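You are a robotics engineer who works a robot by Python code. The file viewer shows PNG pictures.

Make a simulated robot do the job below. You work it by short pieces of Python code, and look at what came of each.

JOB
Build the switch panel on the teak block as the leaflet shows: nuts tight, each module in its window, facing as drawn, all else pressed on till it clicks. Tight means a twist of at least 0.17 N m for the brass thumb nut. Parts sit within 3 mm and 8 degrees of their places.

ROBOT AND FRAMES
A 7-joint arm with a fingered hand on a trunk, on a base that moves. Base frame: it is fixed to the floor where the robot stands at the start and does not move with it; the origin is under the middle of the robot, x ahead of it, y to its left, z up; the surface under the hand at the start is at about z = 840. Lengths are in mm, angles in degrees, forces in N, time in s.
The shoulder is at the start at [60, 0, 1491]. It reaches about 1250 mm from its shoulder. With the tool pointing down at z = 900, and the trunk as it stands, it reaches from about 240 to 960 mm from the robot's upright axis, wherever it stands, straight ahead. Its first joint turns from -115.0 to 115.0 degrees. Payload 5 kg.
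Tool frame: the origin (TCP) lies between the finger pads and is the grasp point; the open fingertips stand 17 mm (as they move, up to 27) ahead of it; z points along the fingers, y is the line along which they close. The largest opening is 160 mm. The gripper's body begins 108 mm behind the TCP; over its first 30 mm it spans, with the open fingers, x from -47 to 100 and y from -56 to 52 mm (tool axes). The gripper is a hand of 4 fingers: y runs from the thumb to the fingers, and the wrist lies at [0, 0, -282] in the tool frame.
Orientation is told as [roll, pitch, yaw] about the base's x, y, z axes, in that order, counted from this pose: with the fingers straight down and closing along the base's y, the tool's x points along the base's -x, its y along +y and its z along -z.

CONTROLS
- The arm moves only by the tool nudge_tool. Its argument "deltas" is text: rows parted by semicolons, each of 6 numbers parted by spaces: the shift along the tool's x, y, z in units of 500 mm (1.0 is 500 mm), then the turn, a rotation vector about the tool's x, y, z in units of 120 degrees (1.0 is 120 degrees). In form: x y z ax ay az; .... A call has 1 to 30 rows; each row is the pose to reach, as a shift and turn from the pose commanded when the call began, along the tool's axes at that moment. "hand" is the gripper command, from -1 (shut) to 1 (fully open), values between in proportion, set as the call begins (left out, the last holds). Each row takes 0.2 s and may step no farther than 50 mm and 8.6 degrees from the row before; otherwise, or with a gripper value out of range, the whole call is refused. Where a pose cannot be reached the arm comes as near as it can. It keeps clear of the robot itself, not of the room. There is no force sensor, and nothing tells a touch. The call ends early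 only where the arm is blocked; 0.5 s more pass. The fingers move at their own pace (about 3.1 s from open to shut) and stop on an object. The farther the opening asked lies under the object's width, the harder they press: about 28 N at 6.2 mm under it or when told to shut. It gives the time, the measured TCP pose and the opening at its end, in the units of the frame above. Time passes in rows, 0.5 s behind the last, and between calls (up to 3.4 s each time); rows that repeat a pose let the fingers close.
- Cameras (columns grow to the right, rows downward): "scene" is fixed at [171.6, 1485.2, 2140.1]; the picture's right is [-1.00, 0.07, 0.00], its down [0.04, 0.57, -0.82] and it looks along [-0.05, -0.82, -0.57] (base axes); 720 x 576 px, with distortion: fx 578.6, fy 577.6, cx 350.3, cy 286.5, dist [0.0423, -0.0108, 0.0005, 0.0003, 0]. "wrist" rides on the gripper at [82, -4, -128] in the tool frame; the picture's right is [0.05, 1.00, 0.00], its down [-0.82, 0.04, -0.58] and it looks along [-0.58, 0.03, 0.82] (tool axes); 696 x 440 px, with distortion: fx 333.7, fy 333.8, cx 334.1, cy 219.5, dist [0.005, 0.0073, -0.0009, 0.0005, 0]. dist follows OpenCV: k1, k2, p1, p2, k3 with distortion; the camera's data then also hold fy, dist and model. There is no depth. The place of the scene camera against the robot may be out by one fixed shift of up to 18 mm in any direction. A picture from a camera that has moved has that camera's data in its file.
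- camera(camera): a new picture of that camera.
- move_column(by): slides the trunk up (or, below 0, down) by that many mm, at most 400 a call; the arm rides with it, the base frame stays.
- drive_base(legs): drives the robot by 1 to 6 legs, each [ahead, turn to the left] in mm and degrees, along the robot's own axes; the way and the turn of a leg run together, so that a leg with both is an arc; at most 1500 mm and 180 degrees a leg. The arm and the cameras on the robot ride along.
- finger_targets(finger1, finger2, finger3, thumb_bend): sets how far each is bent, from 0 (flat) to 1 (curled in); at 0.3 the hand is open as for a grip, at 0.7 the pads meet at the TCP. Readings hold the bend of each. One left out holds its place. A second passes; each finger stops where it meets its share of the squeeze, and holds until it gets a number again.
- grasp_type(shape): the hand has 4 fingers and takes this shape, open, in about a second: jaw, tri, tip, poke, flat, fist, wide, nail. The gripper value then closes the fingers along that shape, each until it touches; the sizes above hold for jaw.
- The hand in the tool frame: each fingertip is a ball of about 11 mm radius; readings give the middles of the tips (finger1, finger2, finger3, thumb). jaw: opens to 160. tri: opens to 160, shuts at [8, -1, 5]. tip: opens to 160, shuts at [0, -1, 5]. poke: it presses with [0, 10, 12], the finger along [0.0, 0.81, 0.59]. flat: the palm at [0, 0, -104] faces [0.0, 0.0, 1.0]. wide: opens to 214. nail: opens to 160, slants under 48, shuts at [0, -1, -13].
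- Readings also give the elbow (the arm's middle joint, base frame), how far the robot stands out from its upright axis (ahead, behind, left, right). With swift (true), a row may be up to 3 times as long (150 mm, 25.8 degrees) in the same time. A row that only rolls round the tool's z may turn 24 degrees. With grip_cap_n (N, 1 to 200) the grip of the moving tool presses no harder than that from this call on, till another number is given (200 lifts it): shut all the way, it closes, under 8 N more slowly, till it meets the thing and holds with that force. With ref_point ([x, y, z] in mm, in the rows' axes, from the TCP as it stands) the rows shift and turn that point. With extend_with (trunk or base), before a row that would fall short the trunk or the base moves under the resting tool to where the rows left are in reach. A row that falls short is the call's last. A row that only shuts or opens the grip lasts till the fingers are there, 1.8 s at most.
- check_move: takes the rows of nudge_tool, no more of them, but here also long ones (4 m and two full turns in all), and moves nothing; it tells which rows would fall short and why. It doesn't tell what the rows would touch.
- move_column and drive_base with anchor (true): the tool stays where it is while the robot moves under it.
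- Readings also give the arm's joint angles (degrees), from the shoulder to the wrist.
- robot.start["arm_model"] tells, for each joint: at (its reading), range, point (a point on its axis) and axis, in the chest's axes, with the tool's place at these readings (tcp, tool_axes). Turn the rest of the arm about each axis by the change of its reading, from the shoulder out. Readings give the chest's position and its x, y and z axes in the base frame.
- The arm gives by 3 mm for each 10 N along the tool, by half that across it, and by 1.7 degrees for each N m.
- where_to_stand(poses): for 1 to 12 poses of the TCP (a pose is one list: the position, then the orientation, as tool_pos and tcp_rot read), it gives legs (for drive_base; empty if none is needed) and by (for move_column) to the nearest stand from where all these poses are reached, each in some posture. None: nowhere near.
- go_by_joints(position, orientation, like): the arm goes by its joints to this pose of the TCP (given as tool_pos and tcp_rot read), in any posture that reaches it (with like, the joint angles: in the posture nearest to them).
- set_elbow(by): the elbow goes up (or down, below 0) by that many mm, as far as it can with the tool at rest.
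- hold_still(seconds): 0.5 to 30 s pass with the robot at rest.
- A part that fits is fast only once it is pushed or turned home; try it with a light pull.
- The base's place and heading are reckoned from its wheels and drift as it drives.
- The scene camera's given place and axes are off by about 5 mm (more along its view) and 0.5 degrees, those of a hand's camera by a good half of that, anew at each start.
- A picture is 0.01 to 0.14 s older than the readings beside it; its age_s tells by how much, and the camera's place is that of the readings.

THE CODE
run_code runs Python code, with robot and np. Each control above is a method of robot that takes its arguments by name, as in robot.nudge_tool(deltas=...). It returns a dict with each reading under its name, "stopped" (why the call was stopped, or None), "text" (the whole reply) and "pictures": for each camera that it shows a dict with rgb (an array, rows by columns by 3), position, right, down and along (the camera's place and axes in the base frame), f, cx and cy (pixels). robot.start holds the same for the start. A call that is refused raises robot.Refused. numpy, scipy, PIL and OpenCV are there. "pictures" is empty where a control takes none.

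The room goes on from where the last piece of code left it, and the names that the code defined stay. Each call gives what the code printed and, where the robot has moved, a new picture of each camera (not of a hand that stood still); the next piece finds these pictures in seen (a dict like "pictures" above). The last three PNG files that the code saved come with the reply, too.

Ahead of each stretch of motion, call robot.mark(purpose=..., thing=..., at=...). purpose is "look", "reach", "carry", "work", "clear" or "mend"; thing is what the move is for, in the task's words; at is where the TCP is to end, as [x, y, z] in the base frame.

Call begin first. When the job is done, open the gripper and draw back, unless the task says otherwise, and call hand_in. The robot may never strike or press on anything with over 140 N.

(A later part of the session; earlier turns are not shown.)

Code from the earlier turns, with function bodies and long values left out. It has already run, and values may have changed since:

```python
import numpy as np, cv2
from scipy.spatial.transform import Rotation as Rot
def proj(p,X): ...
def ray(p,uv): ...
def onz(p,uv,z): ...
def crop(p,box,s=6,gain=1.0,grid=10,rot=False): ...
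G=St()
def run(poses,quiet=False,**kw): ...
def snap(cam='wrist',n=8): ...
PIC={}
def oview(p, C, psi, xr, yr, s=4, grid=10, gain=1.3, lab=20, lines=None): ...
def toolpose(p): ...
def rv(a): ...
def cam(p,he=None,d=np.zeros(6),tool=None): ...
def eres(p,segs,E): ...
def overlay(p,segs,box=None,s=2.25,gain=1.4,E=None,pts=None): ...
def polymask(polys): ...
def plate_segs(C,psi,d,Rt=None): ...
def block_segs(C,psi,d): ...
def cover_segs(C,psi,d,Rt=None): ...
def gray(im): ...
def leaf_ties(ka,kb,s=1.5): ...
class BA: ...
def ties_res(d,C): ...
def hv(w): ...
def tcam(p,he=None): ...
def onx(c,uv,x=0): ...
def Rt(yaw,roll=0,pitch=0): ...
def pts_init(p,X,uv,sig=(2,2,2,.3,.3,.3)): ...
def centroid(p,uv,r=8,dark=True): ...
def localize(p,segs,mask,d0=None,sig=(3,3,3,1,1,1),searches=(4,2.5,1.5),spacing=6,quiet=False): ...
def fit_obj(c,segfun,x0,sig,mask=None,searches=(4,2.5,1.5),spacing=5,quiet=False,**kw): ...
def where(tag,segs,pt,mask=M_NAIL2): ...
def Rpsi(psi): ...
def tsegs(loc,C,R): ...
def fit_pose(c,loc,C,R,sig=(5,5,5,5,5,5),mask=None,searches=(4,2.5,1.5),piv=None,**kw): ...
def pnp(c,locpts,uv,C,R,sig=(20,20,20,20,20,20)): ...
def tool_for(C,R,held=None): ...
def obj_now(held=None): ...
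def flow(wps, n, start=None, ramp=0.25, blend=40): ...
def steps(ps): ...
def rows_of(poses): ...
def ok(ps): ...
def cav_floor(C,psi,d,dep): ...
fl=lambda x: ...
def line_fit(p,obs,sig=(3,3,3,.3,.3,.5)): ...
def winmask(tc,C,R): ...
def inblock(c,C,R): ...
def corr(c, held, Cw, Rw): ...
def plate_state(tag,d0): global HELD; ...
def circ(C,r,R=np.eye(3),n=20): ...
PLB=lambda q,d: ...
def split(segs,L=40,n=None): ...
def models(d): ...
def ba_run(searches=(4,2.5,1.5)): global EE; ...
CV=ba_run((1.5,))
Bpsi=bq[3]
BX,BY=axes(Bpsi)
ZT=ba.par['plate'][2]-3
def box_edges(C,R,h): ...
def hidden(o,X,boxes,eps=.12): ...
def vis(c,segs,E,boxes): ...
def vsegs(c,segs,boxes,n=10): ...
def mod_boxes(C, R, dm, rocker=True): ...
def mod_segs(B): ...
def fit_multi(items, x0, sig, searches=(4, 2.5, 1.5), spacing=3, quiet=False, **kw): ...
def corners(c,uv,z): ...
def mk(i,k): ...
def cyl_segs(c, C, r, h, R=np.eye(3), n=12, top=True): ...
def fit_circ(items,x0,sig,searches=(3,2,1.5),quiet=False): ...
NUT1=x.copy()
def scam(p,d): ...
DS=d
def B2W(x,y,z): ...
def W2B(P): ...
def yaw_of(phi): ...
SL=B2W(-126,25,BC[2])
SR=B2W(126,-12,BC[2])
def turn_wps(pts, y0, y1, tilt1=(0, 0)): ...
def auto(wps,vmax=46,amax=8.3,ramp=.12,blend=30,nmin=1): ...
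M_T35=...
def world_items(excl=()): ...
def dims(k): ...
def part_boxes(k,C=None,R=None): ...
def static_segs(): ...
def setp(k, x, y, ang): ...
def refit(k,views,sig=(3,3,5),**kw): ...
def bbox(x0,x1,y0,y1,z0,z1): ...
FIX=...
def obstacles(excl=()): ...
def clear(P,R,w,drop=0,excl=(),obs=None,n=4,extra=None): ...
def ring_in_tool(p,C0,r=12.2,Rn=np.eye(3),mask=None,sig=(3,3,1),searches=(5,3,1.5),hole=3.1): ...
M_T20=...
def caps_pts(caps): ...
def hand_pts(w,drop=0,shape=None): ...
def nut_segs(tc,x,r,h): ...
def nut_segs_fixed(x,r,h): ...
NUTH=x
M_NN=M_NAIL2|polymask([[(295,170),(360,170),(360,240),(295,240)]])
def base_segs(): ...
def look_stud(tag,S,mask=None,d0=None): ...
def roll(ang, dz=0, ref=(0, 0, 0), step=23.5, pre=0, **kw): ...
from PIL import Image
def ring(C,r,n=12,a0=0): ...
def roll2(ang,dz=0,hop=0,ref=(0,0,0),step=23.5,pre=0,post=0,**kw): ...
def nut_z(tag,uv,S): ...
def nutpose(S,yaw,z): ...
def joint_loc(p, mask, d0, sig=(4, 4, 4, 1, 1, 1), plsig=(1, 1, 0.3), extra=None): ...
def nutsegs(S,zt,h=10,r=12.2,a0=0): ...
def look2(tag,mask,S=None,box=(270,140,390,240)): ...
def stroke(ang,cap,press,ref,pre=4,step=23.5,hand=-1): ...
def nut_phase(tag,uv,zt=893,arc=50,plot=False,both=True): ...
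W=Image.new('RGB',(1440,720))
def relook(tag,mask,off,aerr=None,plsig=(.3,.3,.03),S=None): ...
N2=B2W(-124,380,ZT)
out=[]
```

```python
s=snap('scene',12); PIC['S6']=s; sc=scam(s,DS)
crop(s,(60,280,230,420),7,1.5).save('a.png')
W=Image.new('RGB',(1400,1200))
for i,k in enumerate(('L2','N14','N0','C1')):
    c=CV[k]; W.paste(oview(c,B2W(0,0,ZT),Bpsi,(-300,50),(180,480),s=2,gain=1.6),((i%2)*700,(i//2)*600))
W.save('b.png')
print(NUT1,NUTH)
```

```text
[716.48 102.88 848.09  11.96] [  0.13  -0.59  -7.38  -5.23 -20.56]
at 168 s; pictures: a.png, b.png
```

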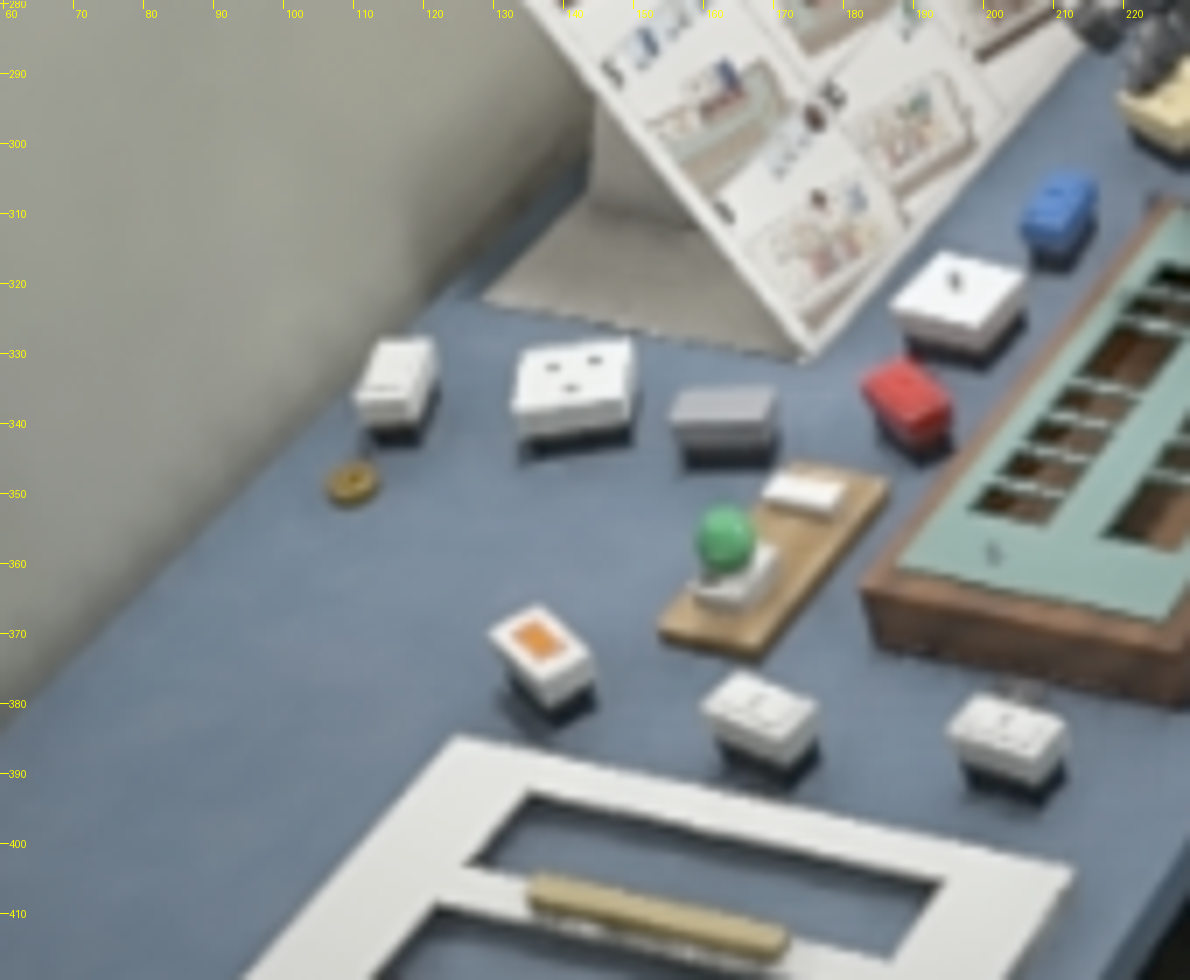

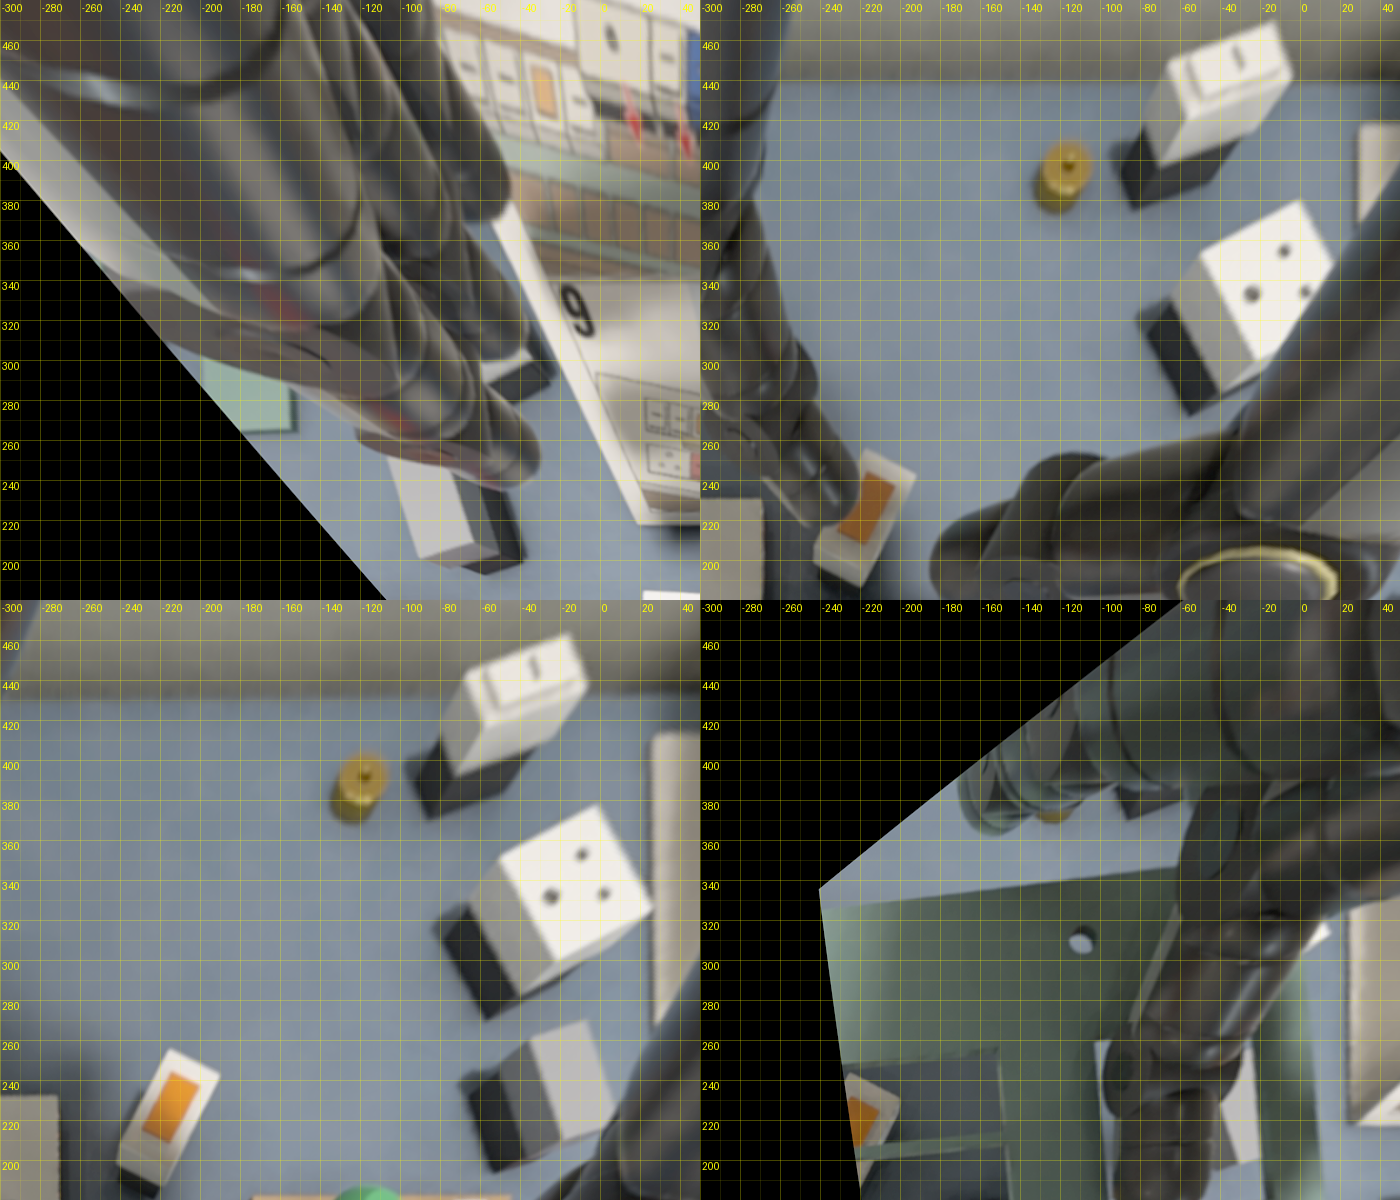

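```python
G.shape='tip'
obs=obstacles()
N2=B2W(-123.5,382,ZT)
res=[]
obs2={k:v for k,v in obs.items() if k!='table'}
for w,h in((4,25),(30,21.5)):
  res=[]
  for phi in list(range(195,346,10)):
    for pit in range(-35,36,5):
        for ro in(-10,-5,0,5):
            R=Rt(yaw_of(phi),ro,pit); P=N2+[0,0,h-5]-R@[0,0,5]
            cl=clear(P,R,w,0,obs=obs2,n=3)
            idle=min((P+R@[x,124,-14])[2] for x in(-30,30))-10-ZT
            if idle>8: res.append((cl[0][0],phi,pit,ro,round(idle),cl))
  res.sort(reverse=True)
  for r in res[:8]: print(w,r)
  for r in [r for r in res if abs(r[2])<=20][:4]: print(' ',w,r)
```

```text
4 (3.0, 305, 35, 0, 8, [(3.0, 'wall', 'th'), (5.6, 'pin3', 'idle'), (12.3, 'w3', 'f2')])
4 (0.4, 305, 30, 0, 11, [(0.4, 'wall', 'th'), (4.3, 'pin3', 'idle'), (12.4, 'w3', 'f2')])
4 (-1.8, 305, 35, -5, 18, [(-1.8, 'wall', 'th'), (12.5, 'w3', 'f2'), (13.4, 'pin3', 'idle')])
4 (-1.9, 225, -10, 5, 13, [(-1.9, 'w3', 'th'), (0.2, 'wall', 'th'), (41.8, 'orange', 'idle')])
4 (-2.4, 305, 25, 0, 15, [(-2.4, 'wall', 'th'), (2.7, 'pin3', 'idle'), (12.5, 'w3', 'f2')])
4 (-3.2, 315, 30, -10, 32, [(-3.2, 'pin3', 'idle'), (-0.7, 'wall', 'cam'), (10.9, 'w3', 'f2')])
4 (-3.4, 235, -15, 5, 10, [(-3.4, 'wall', 'th'), (0.0, 'w3', 'th'), (30.8, 'leaflet', 'cam')])
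4 (-3.4, 225, -15, 5, 10, [(-3.4, 'w3', 'th'), (4.0, 'wall', 'th'), (41.8, 'orange', 'idle')])
  4 (-1.9, 225, -10, 5, 13, [(-1.9, 'w3', 'th'), (0.2, 'wall', 'th'), (41.8, 'orange', 'idle')])
  4 (-3.4, 235, -15, 5, 10, [(-3.4, 'wall', 'th'), (0.0, 'w3', 'th'), (30.8, 'leaflet', 'cam')])
  4 (-3.4, 225, -15, 5, 10, [(-3.4, 'w3', 'th'), (4.0, 'wall', 'th'), (41.8, 'orange', 'idle')])
  4 (-4.0, 225, -15, 0, 21, [(-4.0, 'w3', 'th'), (-0.3, 'wall', 'th'), (36.1, 'leaflet', 'cam')])
30 (-3.6, 225, -20, 0, 14, [(-3.6, 'w3', 'th'), (-1.3, 'wall', 'th'), (29.2, 'leaflet', 'cam')])
30 (-4.4, 215, -5, 5, 12, [(-4.4, 'wall', 'palm'), (-3.8, 'w3', 'th'), (46.5, 'orange', 'idle')])
30 (-4.5, 225, -10, 5, 9, [(-4.5, 'wall', 'th'), (0.4, 'w3', 'th'), (41.8, 'orange', 'idle')])
30 (-4.7, 225, -25, -5, 21, [(-4.7, 'w3', 'th'), (-2.2, 'wall', 'th'), (7.7, 'leaflet', 'wrist')])
30 (-5.0, 225, -15, 0, 17, [(-5.0, 'wall', 'th'), (-1.6, 'w3', 'th'), (36.2, 'leaflet', 'cam')])
30 (-5.2, 215, -10, 5, 9, [(-5.2, 'w3', 'th'), (3.9, 'wall', 'th'), (46.2, 'orange', 'idle')])
30 (-5.3, 315, 35, -10, 25, [(-5.3, 'pin3', 'idle'), (0.0, 'wall', 'th'), (6.1, 'w3', 'f2')])
30 (-5.4, 315, 30, -10, 28, [(-5.4, 'pin3', 'idle'), (-3.0, 'wall', 'th'), (6.1, 'w3', 'f2')])
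  30 (-3.6, 225, -20, 0, 14, [(-3.6, 'w3', 'th'), (-1.3, 'wall', 'th'), (29.2, 'leaflet', 'cam')])
  30 (-4.4, 215, -5, 5, 12, [(-4.4, 'wall', 'palm'), (-3.8, 'w3', 'th'), (46.5, 'orange', 'idle')])
  30 (-4.5, 225, -10, 5, 9, [(-4.5, 'wall', 'th'), (0.4, 'w3', 'th'), (41.8, 'orange', 'idle')])
  30 (-5.0, 225, -15, 0, 17, [(-5.0, 'wall', 'th'), (-1.6, 'w3', 'th'), (36.2, 'leaflet', 'cam')])
at 168 s; pictures: none, as the robot has not moved
```

```python
G.shape='nail'
F3=np.array([-30,124.5,-15.])
NA=B2W(-123.5,382,ZT+10); NB=B2W(-192,335,ZT+10)
res=[]
for phi in range(100,171,10):
    for ro in(12,15,18,21,24):
        for pit in(-10,-5,0,5):
            R=Rt(yaw_of(phi),ro,pit); best=None
            for f in(0,.33,.66,1):
                P=NA+(NB-NA)*f+[0,0,10]-R@F3
                cl=clear(P,R,30,0,obs=obs2,n=1)[0]; best=cl if best is None else min(best,cl)
            f1=(R@[60,0,0])[2]+10
            if f1>=9: res.append((best[0],phi,ro,pit,round(f1),best))
res.sort(reverse=True)
for r in res[:14]: print(r)
for X,Y in((-192,335),(-200,330),(-185,330),(-200,320)):
    for phi in(165,180,195):
        print(X,Y,phi,clear(B2W(X,Y,ZT),Rt(yaw_of(phi)),30,0,obs=obs2,n=3))
```

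```text
(14.6, 110, 21, 0, 10, (14.6, 'lamp', 'th'))
(13.1, 120, 21, 0, 10, (13.1, 'w3', 'idle'))
(13.0, 100, 21, 0, 10, (13.0, 'orange', 'f2'))
(11.7, 130, 24, 0, 10, (11.7, 'wall', 'wrist'))
(11.1, 100, 18, 5, 15, (11.1, 'orange', 'f2'))
(10.9, 120, 18, 5, 15, (10.9, 'w3', 'idle'))
(10.6, 130, 21, 0, 10, (10.6, 'pin3', 'f2'))
(9.4, 140, 24, 0, 10, (9.4, 'pin3', 'f2'))
(9.1, 120, 18, 0, 10, (9.1, 'lamp', 'th'))
(8.9, 100, 21, 5, 15, (8.9, 'wall', 'wrist'))
(8.8, 110, 21, 5, 15, (8.8, 'wall', 'wrist'))
(8.6, 100, 18, 0, 10, (8.6, 'orange', 'f2'))
(8.3, 120, 21, 5, 15, (8.3, 'wall', 'wrist'))
(8.2, 110, 18, 5, 15, (8.2, 'lamp', 'th'))
-192 335 165 [(17.4, 'wall', 'idle'), (29.5, 'pin3', 'th'), (46.8, 'w3', 'th')]
-192 335 180 [(32.7, 'w3', 'th'), (33.3, 'pin3', 'th'), (38.0, 'wall', 'palm')]
-192 335 195 [(26.0, 'w3', 'th'), (31.1, 'wall', 'palm'), (40.6, 'cover', 'idle')]
-200 330 165 [(22.4, 'wall', 'idle'), (36.2, 'pin3', 'th'), (55.2, 'w3', 'th')]
-200 330 180 [(37.6, 'pin3', 'th'), (41.2, 'w3', 'th'), (43.0, 'wall', 'palm')]
-200 330 195 [(34.2, 'w3', 'th'), (35.7, 'cover', 'idle'), (36.1, 'wall', 'palm')]
-185 330 165 [(22.4, 'wall', 'idle'), (23.0, 'pin3', 'th'), (47.3, 'w3', 'th')]
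-185 330 180 [(25.7, 'pin3', 'th'), (32.0, 'w3', 'th'), (43.0, 'wall', 'palm')]
-185 330 195 [(22.5, 'w3', 'th'), (35.6, 'cover', 'idle'), (36.1, 'wall', 'palm')]
-200 320 165 [(32.4, 'wall', 'idle'), (36.8, 'pin3', 'th'), (62.9, 'w3', 'th')]
-200 320 180 [(34.9, 'pin3', 'th'), (47.8, 'w3', 'th'), (53.0, 'wall', 'palm')]
-200 320 195 [(25.7, 'cover', 'idle'), (38.5, 'w3', 'th'), (42.9, 'pin3', 'th')]
at 168 s; pictures: none, as the robot has not moved
```

```python
def pathclear(ps,w,drop=0,excl=(),n=3,extra=None,skip=0):
    o=obstacles(excl); out={}
    for i,(P,R) in enumerate(ps):
        if i<skip: continue
        for d,k,nm in clear(P,R,w(i) if callable(w) else w,drop,obs=o,n=4,extra=extra):
            if k not in out or d<out[k][0]: out[k]=(d,k,nm,i)
    return sorted(out.values())[:n]
Rd=Rt(yaw_of(115),21,0); Ph=NA+[0,0,10+28]-Rd@F3
wps=[(G.P+[0,0,0]+(B2W(90,5,965)-G.P),Rt(yaw_of(58),2,0)),(B2W(-85,120,975),Rt(yaw_of(100),15,0)),(Ph+[0,0,25]+(-20*BY),Rd),(Ph,Rd)]
ps=auto(wps,blend=35); print(len(ps),pathclear(ps,lambda i:max(30,160-10*i),n=5),ok(ps))
robot.mark(purpose='reach',thing='second brass thumb nut',at=[float(v) for v in Ph])
G.last=robot.grasp_type(shape='nail')
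r=run(ps,hand=hv(30)); G.yaw=yaw_of(115); print(r['fingertips'])
p=PIC['M1']=snap('wrist',12); c=CV['M1']=cam(p)
overlay(c,sum([mod_segs(part_boxes(k)) for k in('w3','pin3','grey','orange')],[])+ring(NA,12,12),None,2,1.5).save('a.png')
```

```text
11 [(17.9, 'w3', 'idle', 10), (19.7, 'wall', 'wrist', 10), (34.8, 'table', 'idle', 10), (43.6, 'pin3', 'f2', 10), (55.7, 'leaflet', 'idle', 5)] True
t=171.6 pos [777.7, -63.8, 917.0] rot [-21.1, 0.1, -86.4] w 32.0 err [ 1.6  0.9 -1. ] aerr [ 0.1  0.1 -0.4] stopped None
[[29.9, 124.8, -14.6], [0.5, 25.6, -12.1], [-30.4, 123.2, -13.0], [0.9, -30.3, -14.5]]
at 172 s; pictures: scene, wrist, a.png
```

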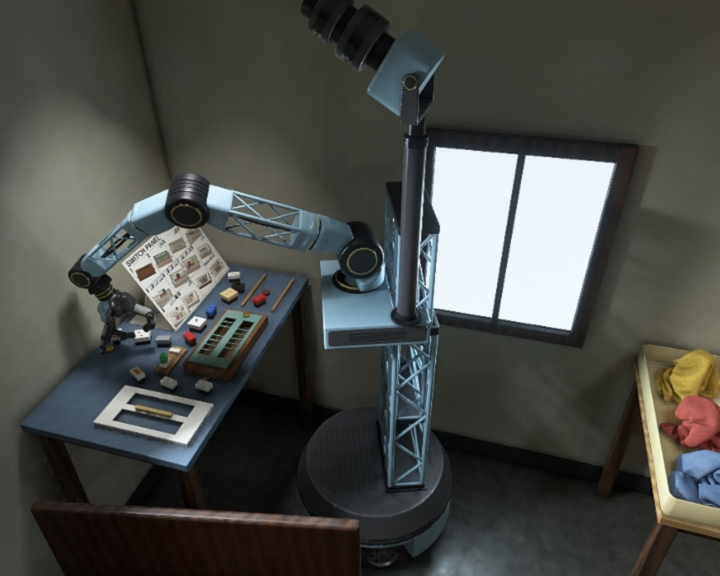

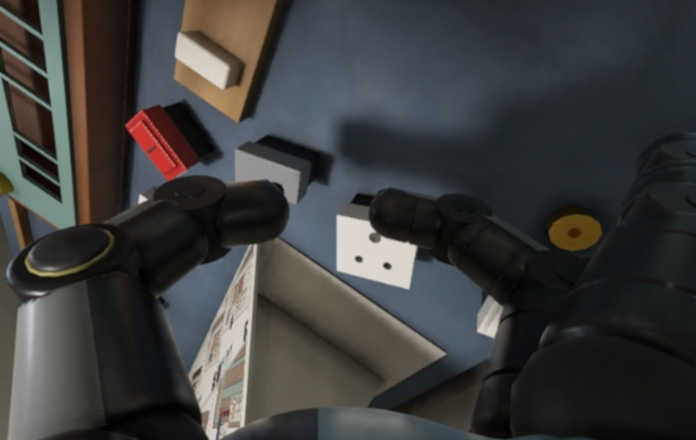

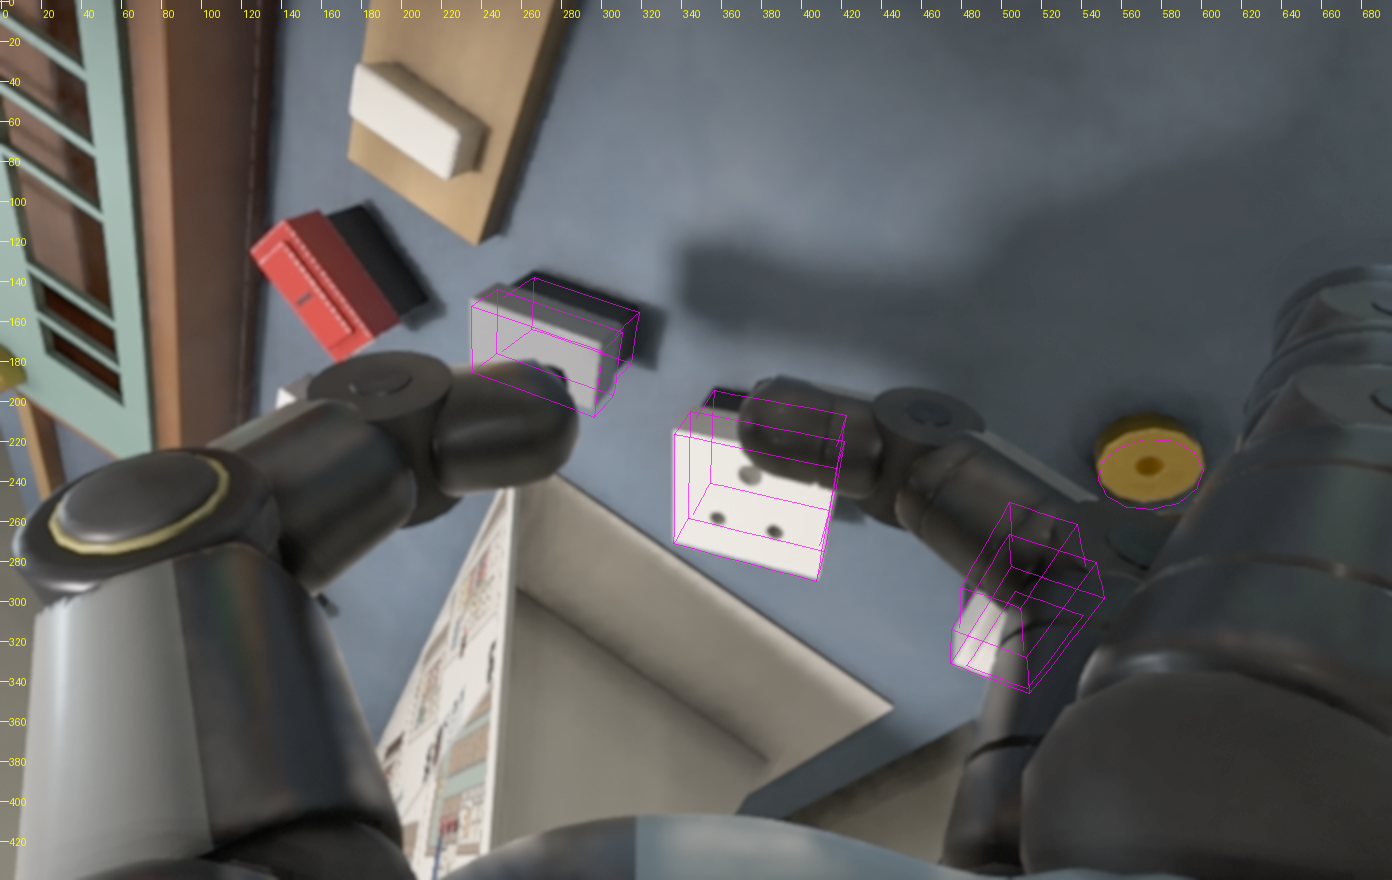

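```python
c=CV['M1']; Q=onz(c,[[573.5,232.3]],ZT+10); Pt,Rtool=c['T']; print(W2B(Q),Pt-G.P)
NB=B2W(-180,338,ZT+10); u=(NB-Q)/np.linalg.norm(NB-Q)
Pc=G.P+(Q-1.5*u+[0,0,10]-(Pt+Rtool@F3)); print(Pc-G.P)
Pp=Pc-[0,0,3.5]; Pe=Pp+(NB-Q)
robot.mark(purpose='work',thing='second brass thumb nut',at=[float(v) for v in Pe])
ps=flow([(Pc+[0,0,3],Rd)],3,ramp=.4)+[(Pc-[0,0,1],Rd),(Pp,Rd)]+flow([(Pe,Rd)],7,start=(Pp,Rd),ramp=.3)
print(pathclear(ps,30,n=4))
r=run(ps); print(r['fingertips'])
p=PIC['M2']=snap('wrist',12); c=CV['M2']=cam(p)
s=snap('scene',8); crop(s,(50,270,190,400),7,1.5).save('b.png')
overlay(c,sum([mod_segs(part_boxes(k)) for k in('w3','pin3','grey','orange')],[])+ring(NB,12,12),None,2,1.5).save('a.png')
```

```text
[-125.57  379.42  849.39] [0.37 1.5  0.69]
[ -1.45   0.65 -28.55]
[(2.8, 'table', 'idle', 4), (13.5, 'w3', 'idle', 4), (14.2, 'lamp', 'th', 11), (20.1, 'wall', 'wrist', 0)]
t=174.5 pos [757.2, -1.1, 887.0] rot [-20.0, -0.3, -86.7] w 29.1 err [ 1.7 -2.8  1. ] aerr [-0.2 -1.  -0.7] stopped None
[[29.8, 123.7, -13.7], [0.0, 24.9, -10.8], [-30.7, 123.9, -14.7], [-0.2, -27.5, -14.0]]
at 174 s; pictures: scene, wrist, b.png, a.png
```

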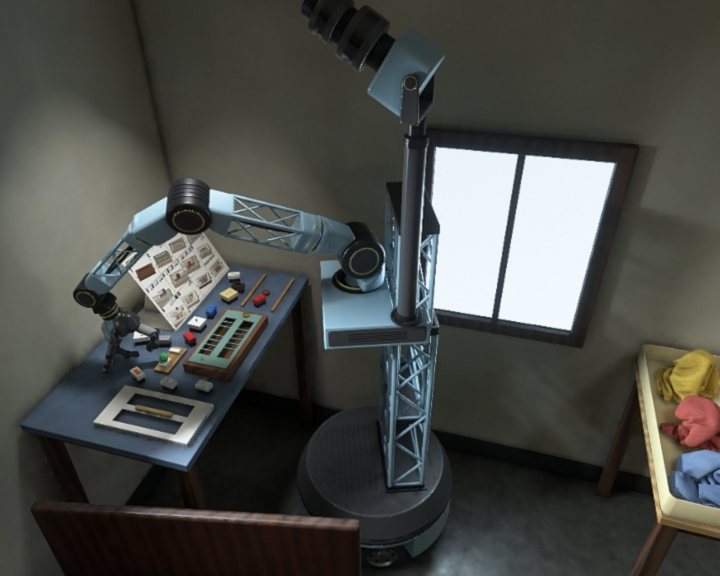

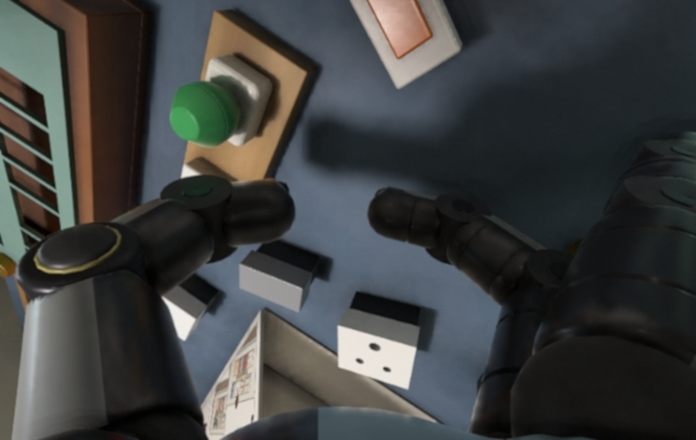

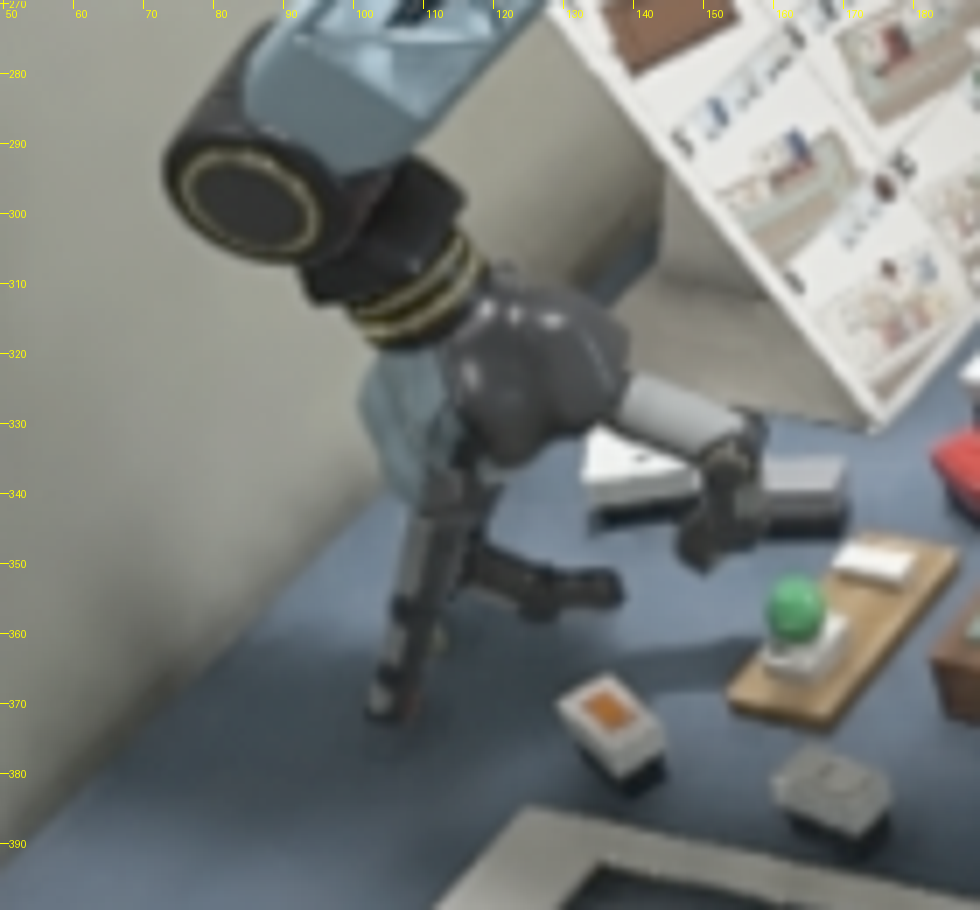

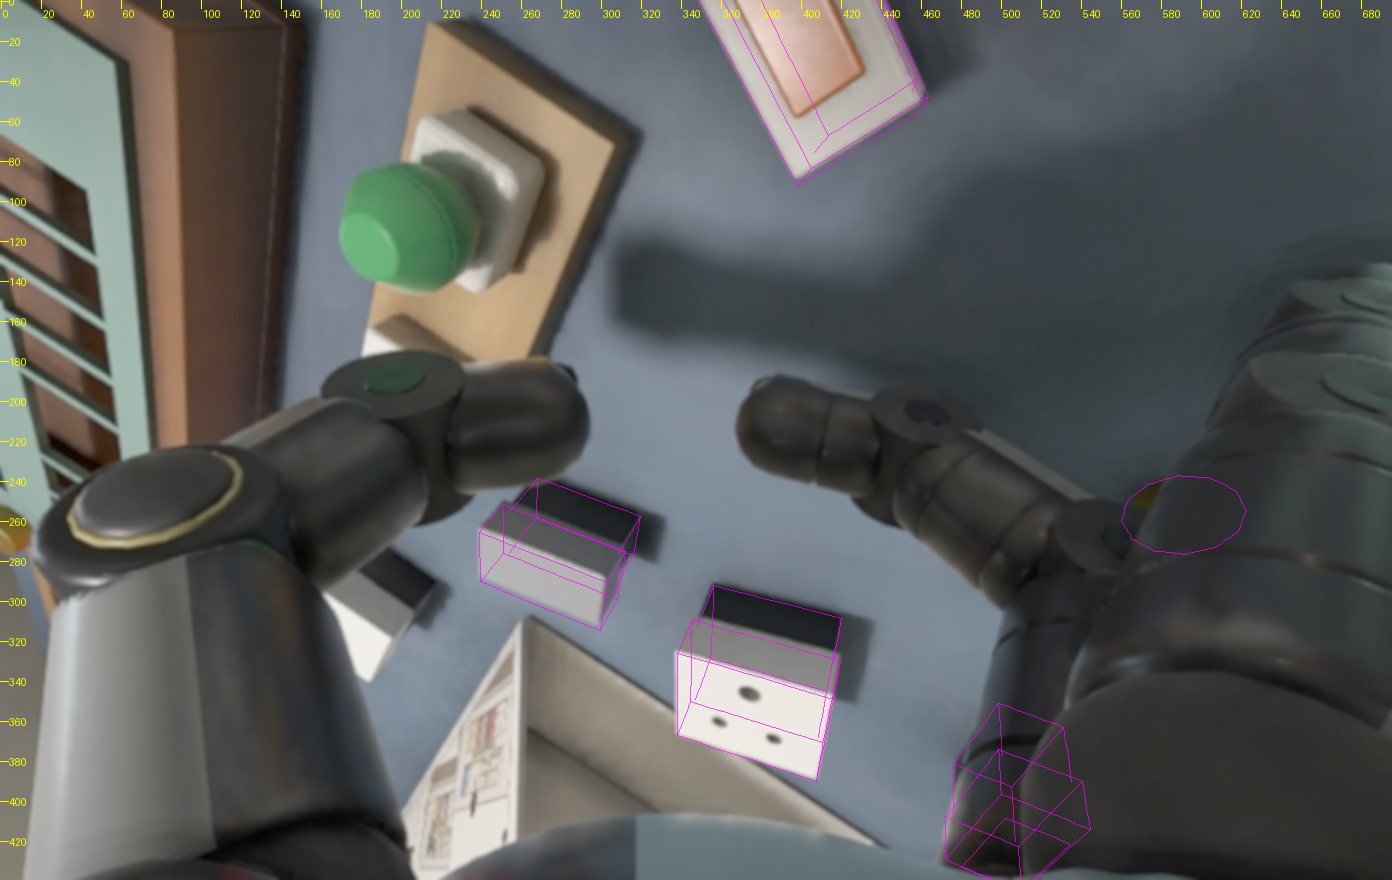

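```python
N2=B2W(-178.5,339,ZT); R1=Rt(yaw_of(180),-1,0); Ph=N2+[0,0,24]-G.off
print(W2B(G.P))
wps=[(G.P+[0,0,22],Rt(yaw_of(117),18,0)),(B2W(-155,262,905),Rt(yaw_of(145),8,0)),(B2W(-175,325,885),Rt(yaw_of(176),0,0)),(Ph,R1)]
ps=auto(wps,blend=20); print(len(ps),pathclear(ps,30,n=5),ok(ps))
robot.mark(purpose='reach',thing='second brass thumb nut',at=[float(v) for v in N2])
r=run(ps,hand=hv(34)); G.yaw=yaw_of(180); print(r['fingertips'])
p=PIC['M3']=snap('wrist',12); c=CV['M3']=cam(p)
overlay(c,ring(N2+[0,0,10],12,12),(240,100,420,260),6,1.8).save('a.png')
```

```text
[-153.81  216.1   885.96]
10 [(25.6, 'table', 'th', 9), (29.2, 'lamp', 'th', 0), (32.7, 'w3', 'th', 9), (33.3, 'wall', 'palm', 9), (37.0, 'pin3', 'th', 8)] True
t=177.0 pos [881.8, -21.2, 865.5] rot [1.1, -0.1, -21.3] w 32.9 err [ 1.9 -2.   0.5] aerr [ 0.1 -0.1 -0.3] stopped None
[[29.8, 123.7, -13.7], [-0.9, 26.8, -11.2], [-30.4, 124.9, -15.7], [0.4, -29.7, -14.1]]
at 177 s; pictures: scene, wrist, a.png
```

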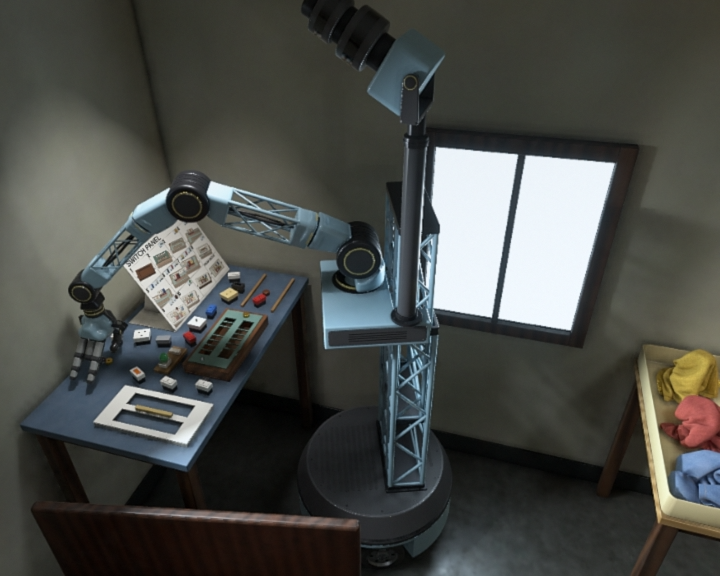

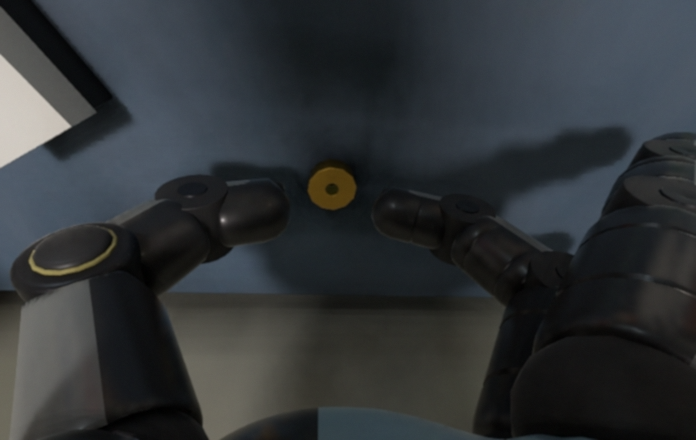

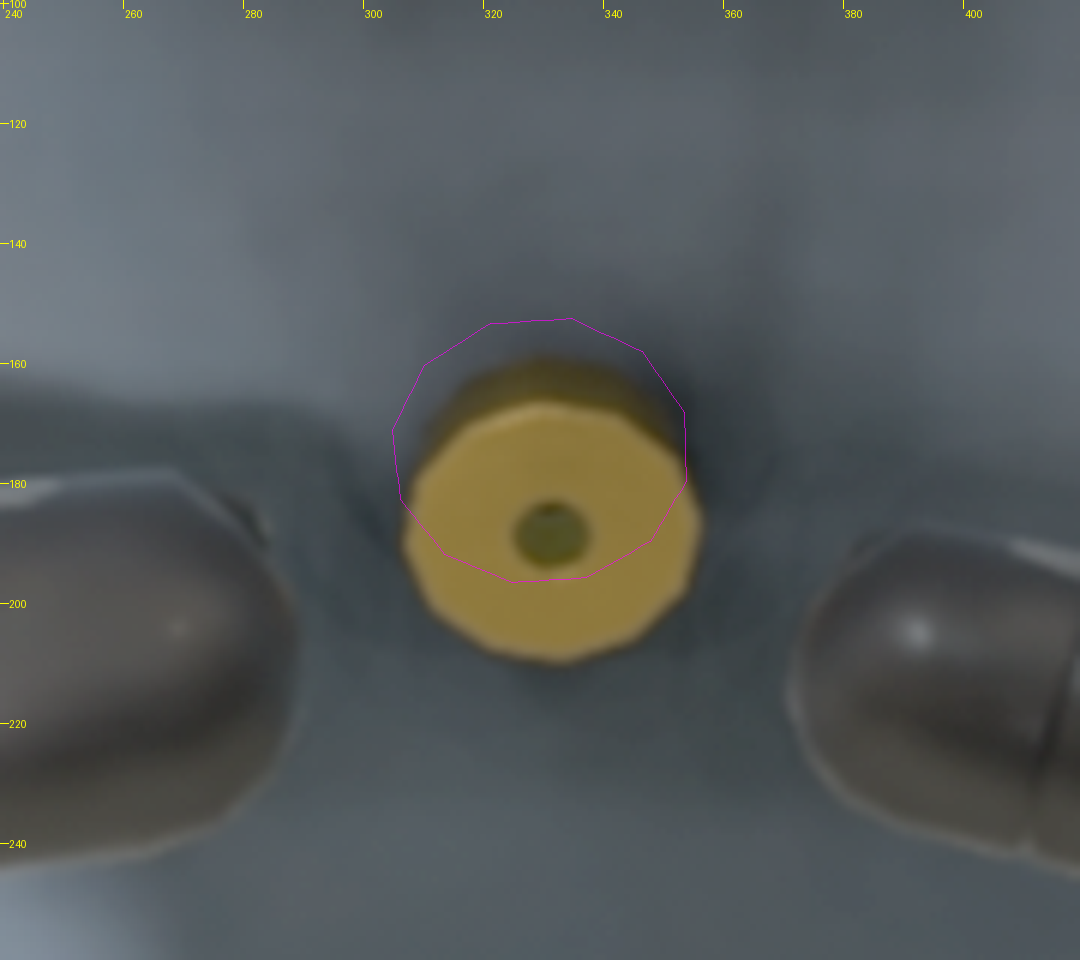

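```python
def nut_in_tool(p,uv,z0,ph=0,r=11.96):
    t=tcam(p); o=np.array(t['position']); d=ray(t,[uv])[0]; C0=o+d*(z0-o[2])/d[2]
    best=None
    for ph in range(0,30,5):
        def sf(x):
            segs=ring(x[:3],r,12,x[3]); return [e for e in segs]
        x=fit_obj(t,sf,np.r_[C0,ph],(5,5,8,10),searches=(2,1.5,1),spacing=2,quiet=True)
        e=np.median(np.abs(eres(t,sf(x),G.E[0])))
        if best is None or e<best[0]: best=(e,x)
    print('nut top in tool',best[1],'med %.2f'%best[0]); return best[1]
x=nut_in_tool(PIC['M3'],(331.4,188.5),15)
c=CV['M3']; Pt,Rtool=c['T']; print(Pt,Pt-G.P); Q=onz(c,[[331.4,188.5]],ZT+10); print(W2B(Q),Rtool.T@(Q-Pt))
print([W2B(q) for q in onz(c,[[220,292],[330,294],[470,296]],ZT)])
x=nut_in_tool(PIC['N16'],(329.5,212.5),-9); print(PIC['N16']['cmd'][0])
x=nut_in_tool(PIC['R15'],(329.1,185),10.7); print(CV['R15']['T'][0])
```

```text
nut top in tool [-2.82  0.51 13.87 -7.4 ] med 0.11
[881.98 -20.13 865.88] [ 2.1  -0.93  0.89]
[-179.67  346.1   849.39] [-4.1   0.5  16.51]
[array([-110.51,  432.22,  839.39]), array([-182.69,  432.5 ,  839.39]), array([-277.72,  432.28,  839.39])]
nut top in tool [-0.94 -0.27 -9.99 25.73] med 0.12
[729.32  83.85 837.3 ]
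nut top in tool [ 1.23 -0.73 10.06 12.99] med 0.11
[ 441.56 -176.1   903.71]
at 177 s; pictures: none, as the robot has not moved
```

```python
Qn=G.P+G.R@[-3.1,0.5,14.3]   # nut top, in commanded coordinates
R2=Rt(yaw_of(180),-0.5,0); Pg=Qn-R2@[0.3,-0.4,-10]-[0,0,1.8]; print(Pg)
ps=[(Pg+[0,0,17],R2),(Pg+[0,0,9],R2),(Pg+[0,0,3],R2),(Pg,R2)]
r=run(ps,hand=hv(30))
PIC['M4']=snap('wrist',8); x=nut_in_tool(PIC['M4'],(329.5,212.5),-10)
if np.hypot(x[0]-.3,x[1]+.4)<2.5 and x[2]<-8.5:
    r=run([(Pg,R2)]*4,hand=-1,grip_cap_n=5); print(r['fingertips'])
    r=G.last=robot.finger_targets(finger1=0,finger3=0); print(r['fingertips'])
    robot.mark(purpose='carry',thing='second brass thumb nut',at=[float(SL[0]),float(SL[1]),887.])
    r=run([(Pg+[0,0,z],R2) for z in(5,13,21)]); print(r['fingertips'])
PIC['M5']=snap('wrist',12)
W=Image.new('RGB',(1440,720))
for i,k in enumerate(('M4','M5')): W.paste(crop(PIC[k],(285,165,375,255),8,2.0),(i*720,0))
W.save('a.png')
```

```text
[883.5  -19.27 838.91]
t=178.3 pos [884.2, -21.9, 840.0] rot [0.6, -0.2, -21.4] w 30.2 err [ 0.7 -2.6  1.1] aerr [ 0.  -0.2 -0.4] stopped None
nut top in tool [  0.24   0.28 -11.72  22.49] med 0.10
t=179.6 pos [884.5, -20.9, 839.5] rot [0.9, -0.3, -21.3] w 18.4 err [ 1.  -1.6  0.6] aerr [ 0.3 -0.4 -0.3] stopped None
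[[30.4, 117.2, -7.8], [0.4, 17.0, -13.6], [-29.9, 116.6, -8.1], [-0.1, -22.4, -14.5]]
[[29.3, 118.3, -10.4], [0.4, 16.4, -11.6], [-30.0, 122.1, -11.6], [0.2, -22.5, -14.2]]
t=181.6 pos [883.9, -21.1, 859.0] rot [0.7, -0.2, -21.3] w 130.2 err [ 0.4 -1.8 -0.9] aerr [ 0.1 -0.3 -0.3] stopped None
[[29.4, 118.9, -8.7], [0.4, 16.4, -11.6], [-29.8, 123.3, -13.1], [0.2, -22.5, -14.2]]
at 182 s; pictures: scene, wrist, a.png
```

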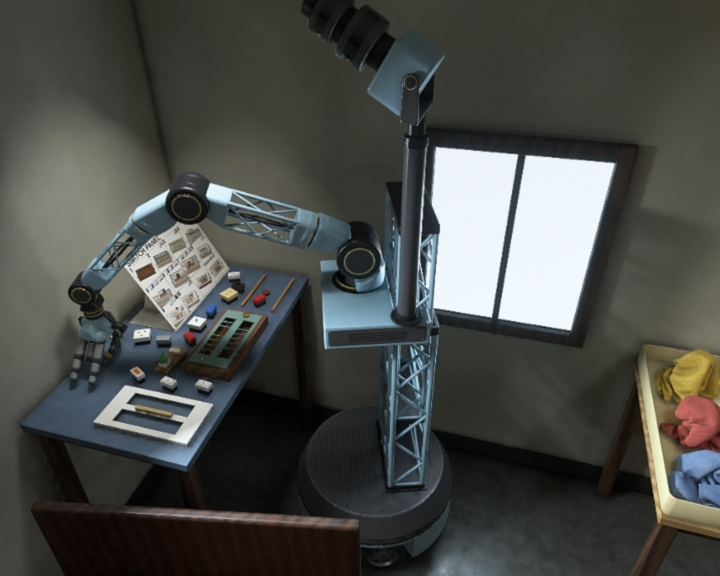

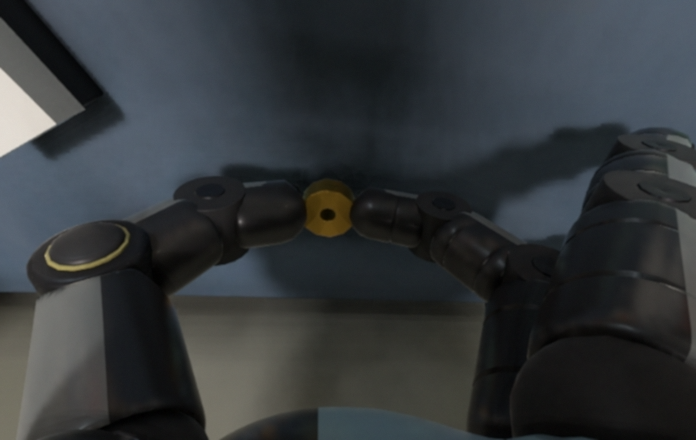

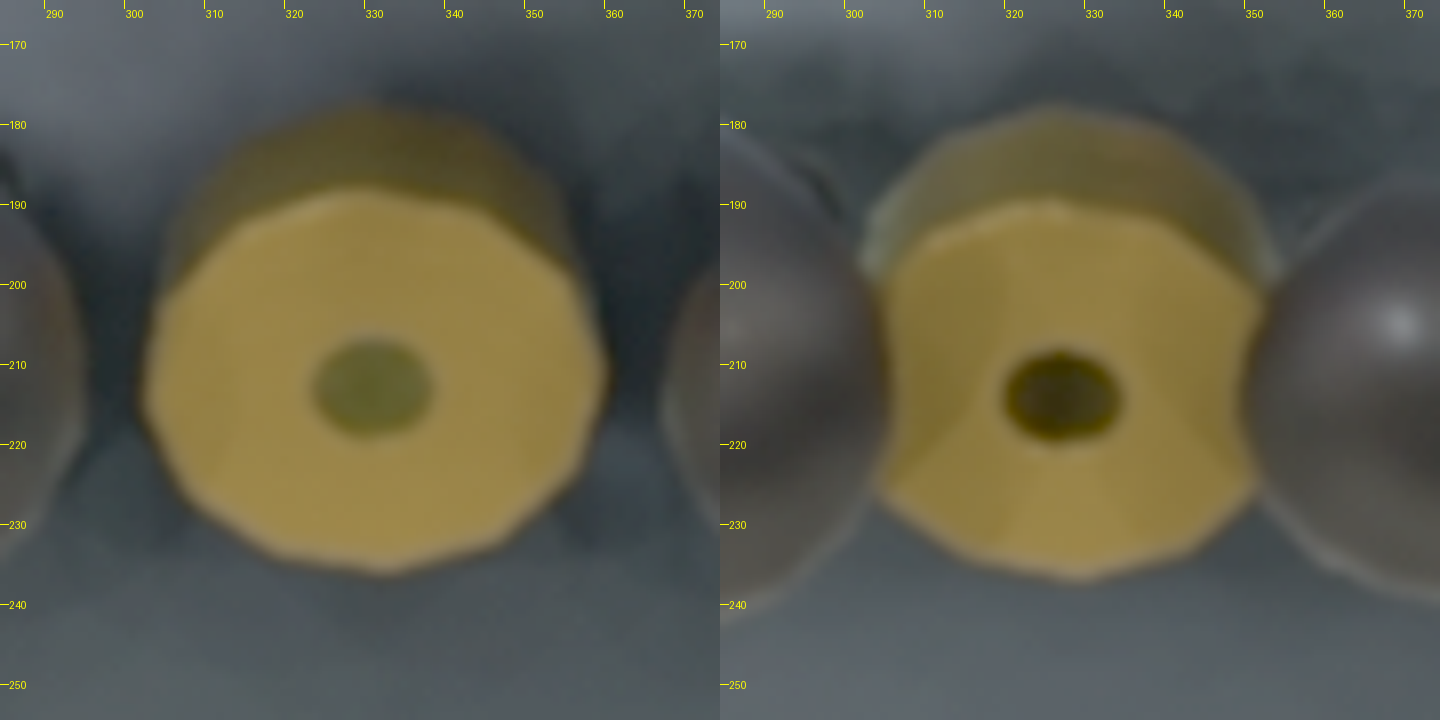

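```python
FIX['wall']=[(B2W(0,432+37.5,1250),FIX['wall'][0][1],FIX['wall'][0][2])]
NH=np.array([-0.8,-1.4,0]); R1=Rt(yaw_of(262)); Ph=np.array([SL[0],SL[1],912])-R1@NH-G.off
wps=[(B2W(-185,320,915),Rt(yaw_of(188))),(B2W(-175,200,940),Rt(yaw_of(220))),(B2W(-135,60,935),Rt(yaw_of(257))),(Ph,R1)]
ps=auto(wps,blend=30,vmax=38,amax=7,ramp=.25); print(len(ps),pathclear(ps,19,drop=7,n=5),ok(ps))
r=run(ps); G.yaw=yaw_of(262); print(r['fingertips'])
PIC['L1b']=snap('wrist',16); c=relook('L1b',M_NN,G.off,S=SL)
overlay(c,c['S'],None,2,1.6,pts=[SL+[0,0,14]]).save('b.png')
overlay(c,ring(SL+[0,0,14],3,16)+ring(SL+[0,0,3],3,16),(285,140,375,250),8,2.0).save('a.png')
```

```text
16 [(22.6, 'table', 'idle', 0), (30.3, 'block', 'idle', 15), (38.1, 'w3', 'th', 0), (38.7, 'lamp', 'th', 10), (39.2, 'wall', 'palm', 0)] True
t=185.2 pos [567.6, 43.1, 912.5] rot [-0.2, 0.0, 60.7] w 130.1 err [ 1.3 -1.4 -1.1] aerr [-0.1 -0.2 -0.3] stopped None
[[29.4, 118.9, -8.7], [0.4, 16.4, -11.6], [-29.8, 123.3, -13.1], [0.2, -22.5, -14.2]]
L1b inl 384 / 409 plate [0.89 0.05 0.01] true [566.56  43.2  913.22] true-cmd [ 0.21 -1.27 -0.38] aerr [ 0.   -0.26 -0.21] [-1.2   0.09 19.68]
at 185 s; pictures: scene, wrist, b.png, a.png
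```

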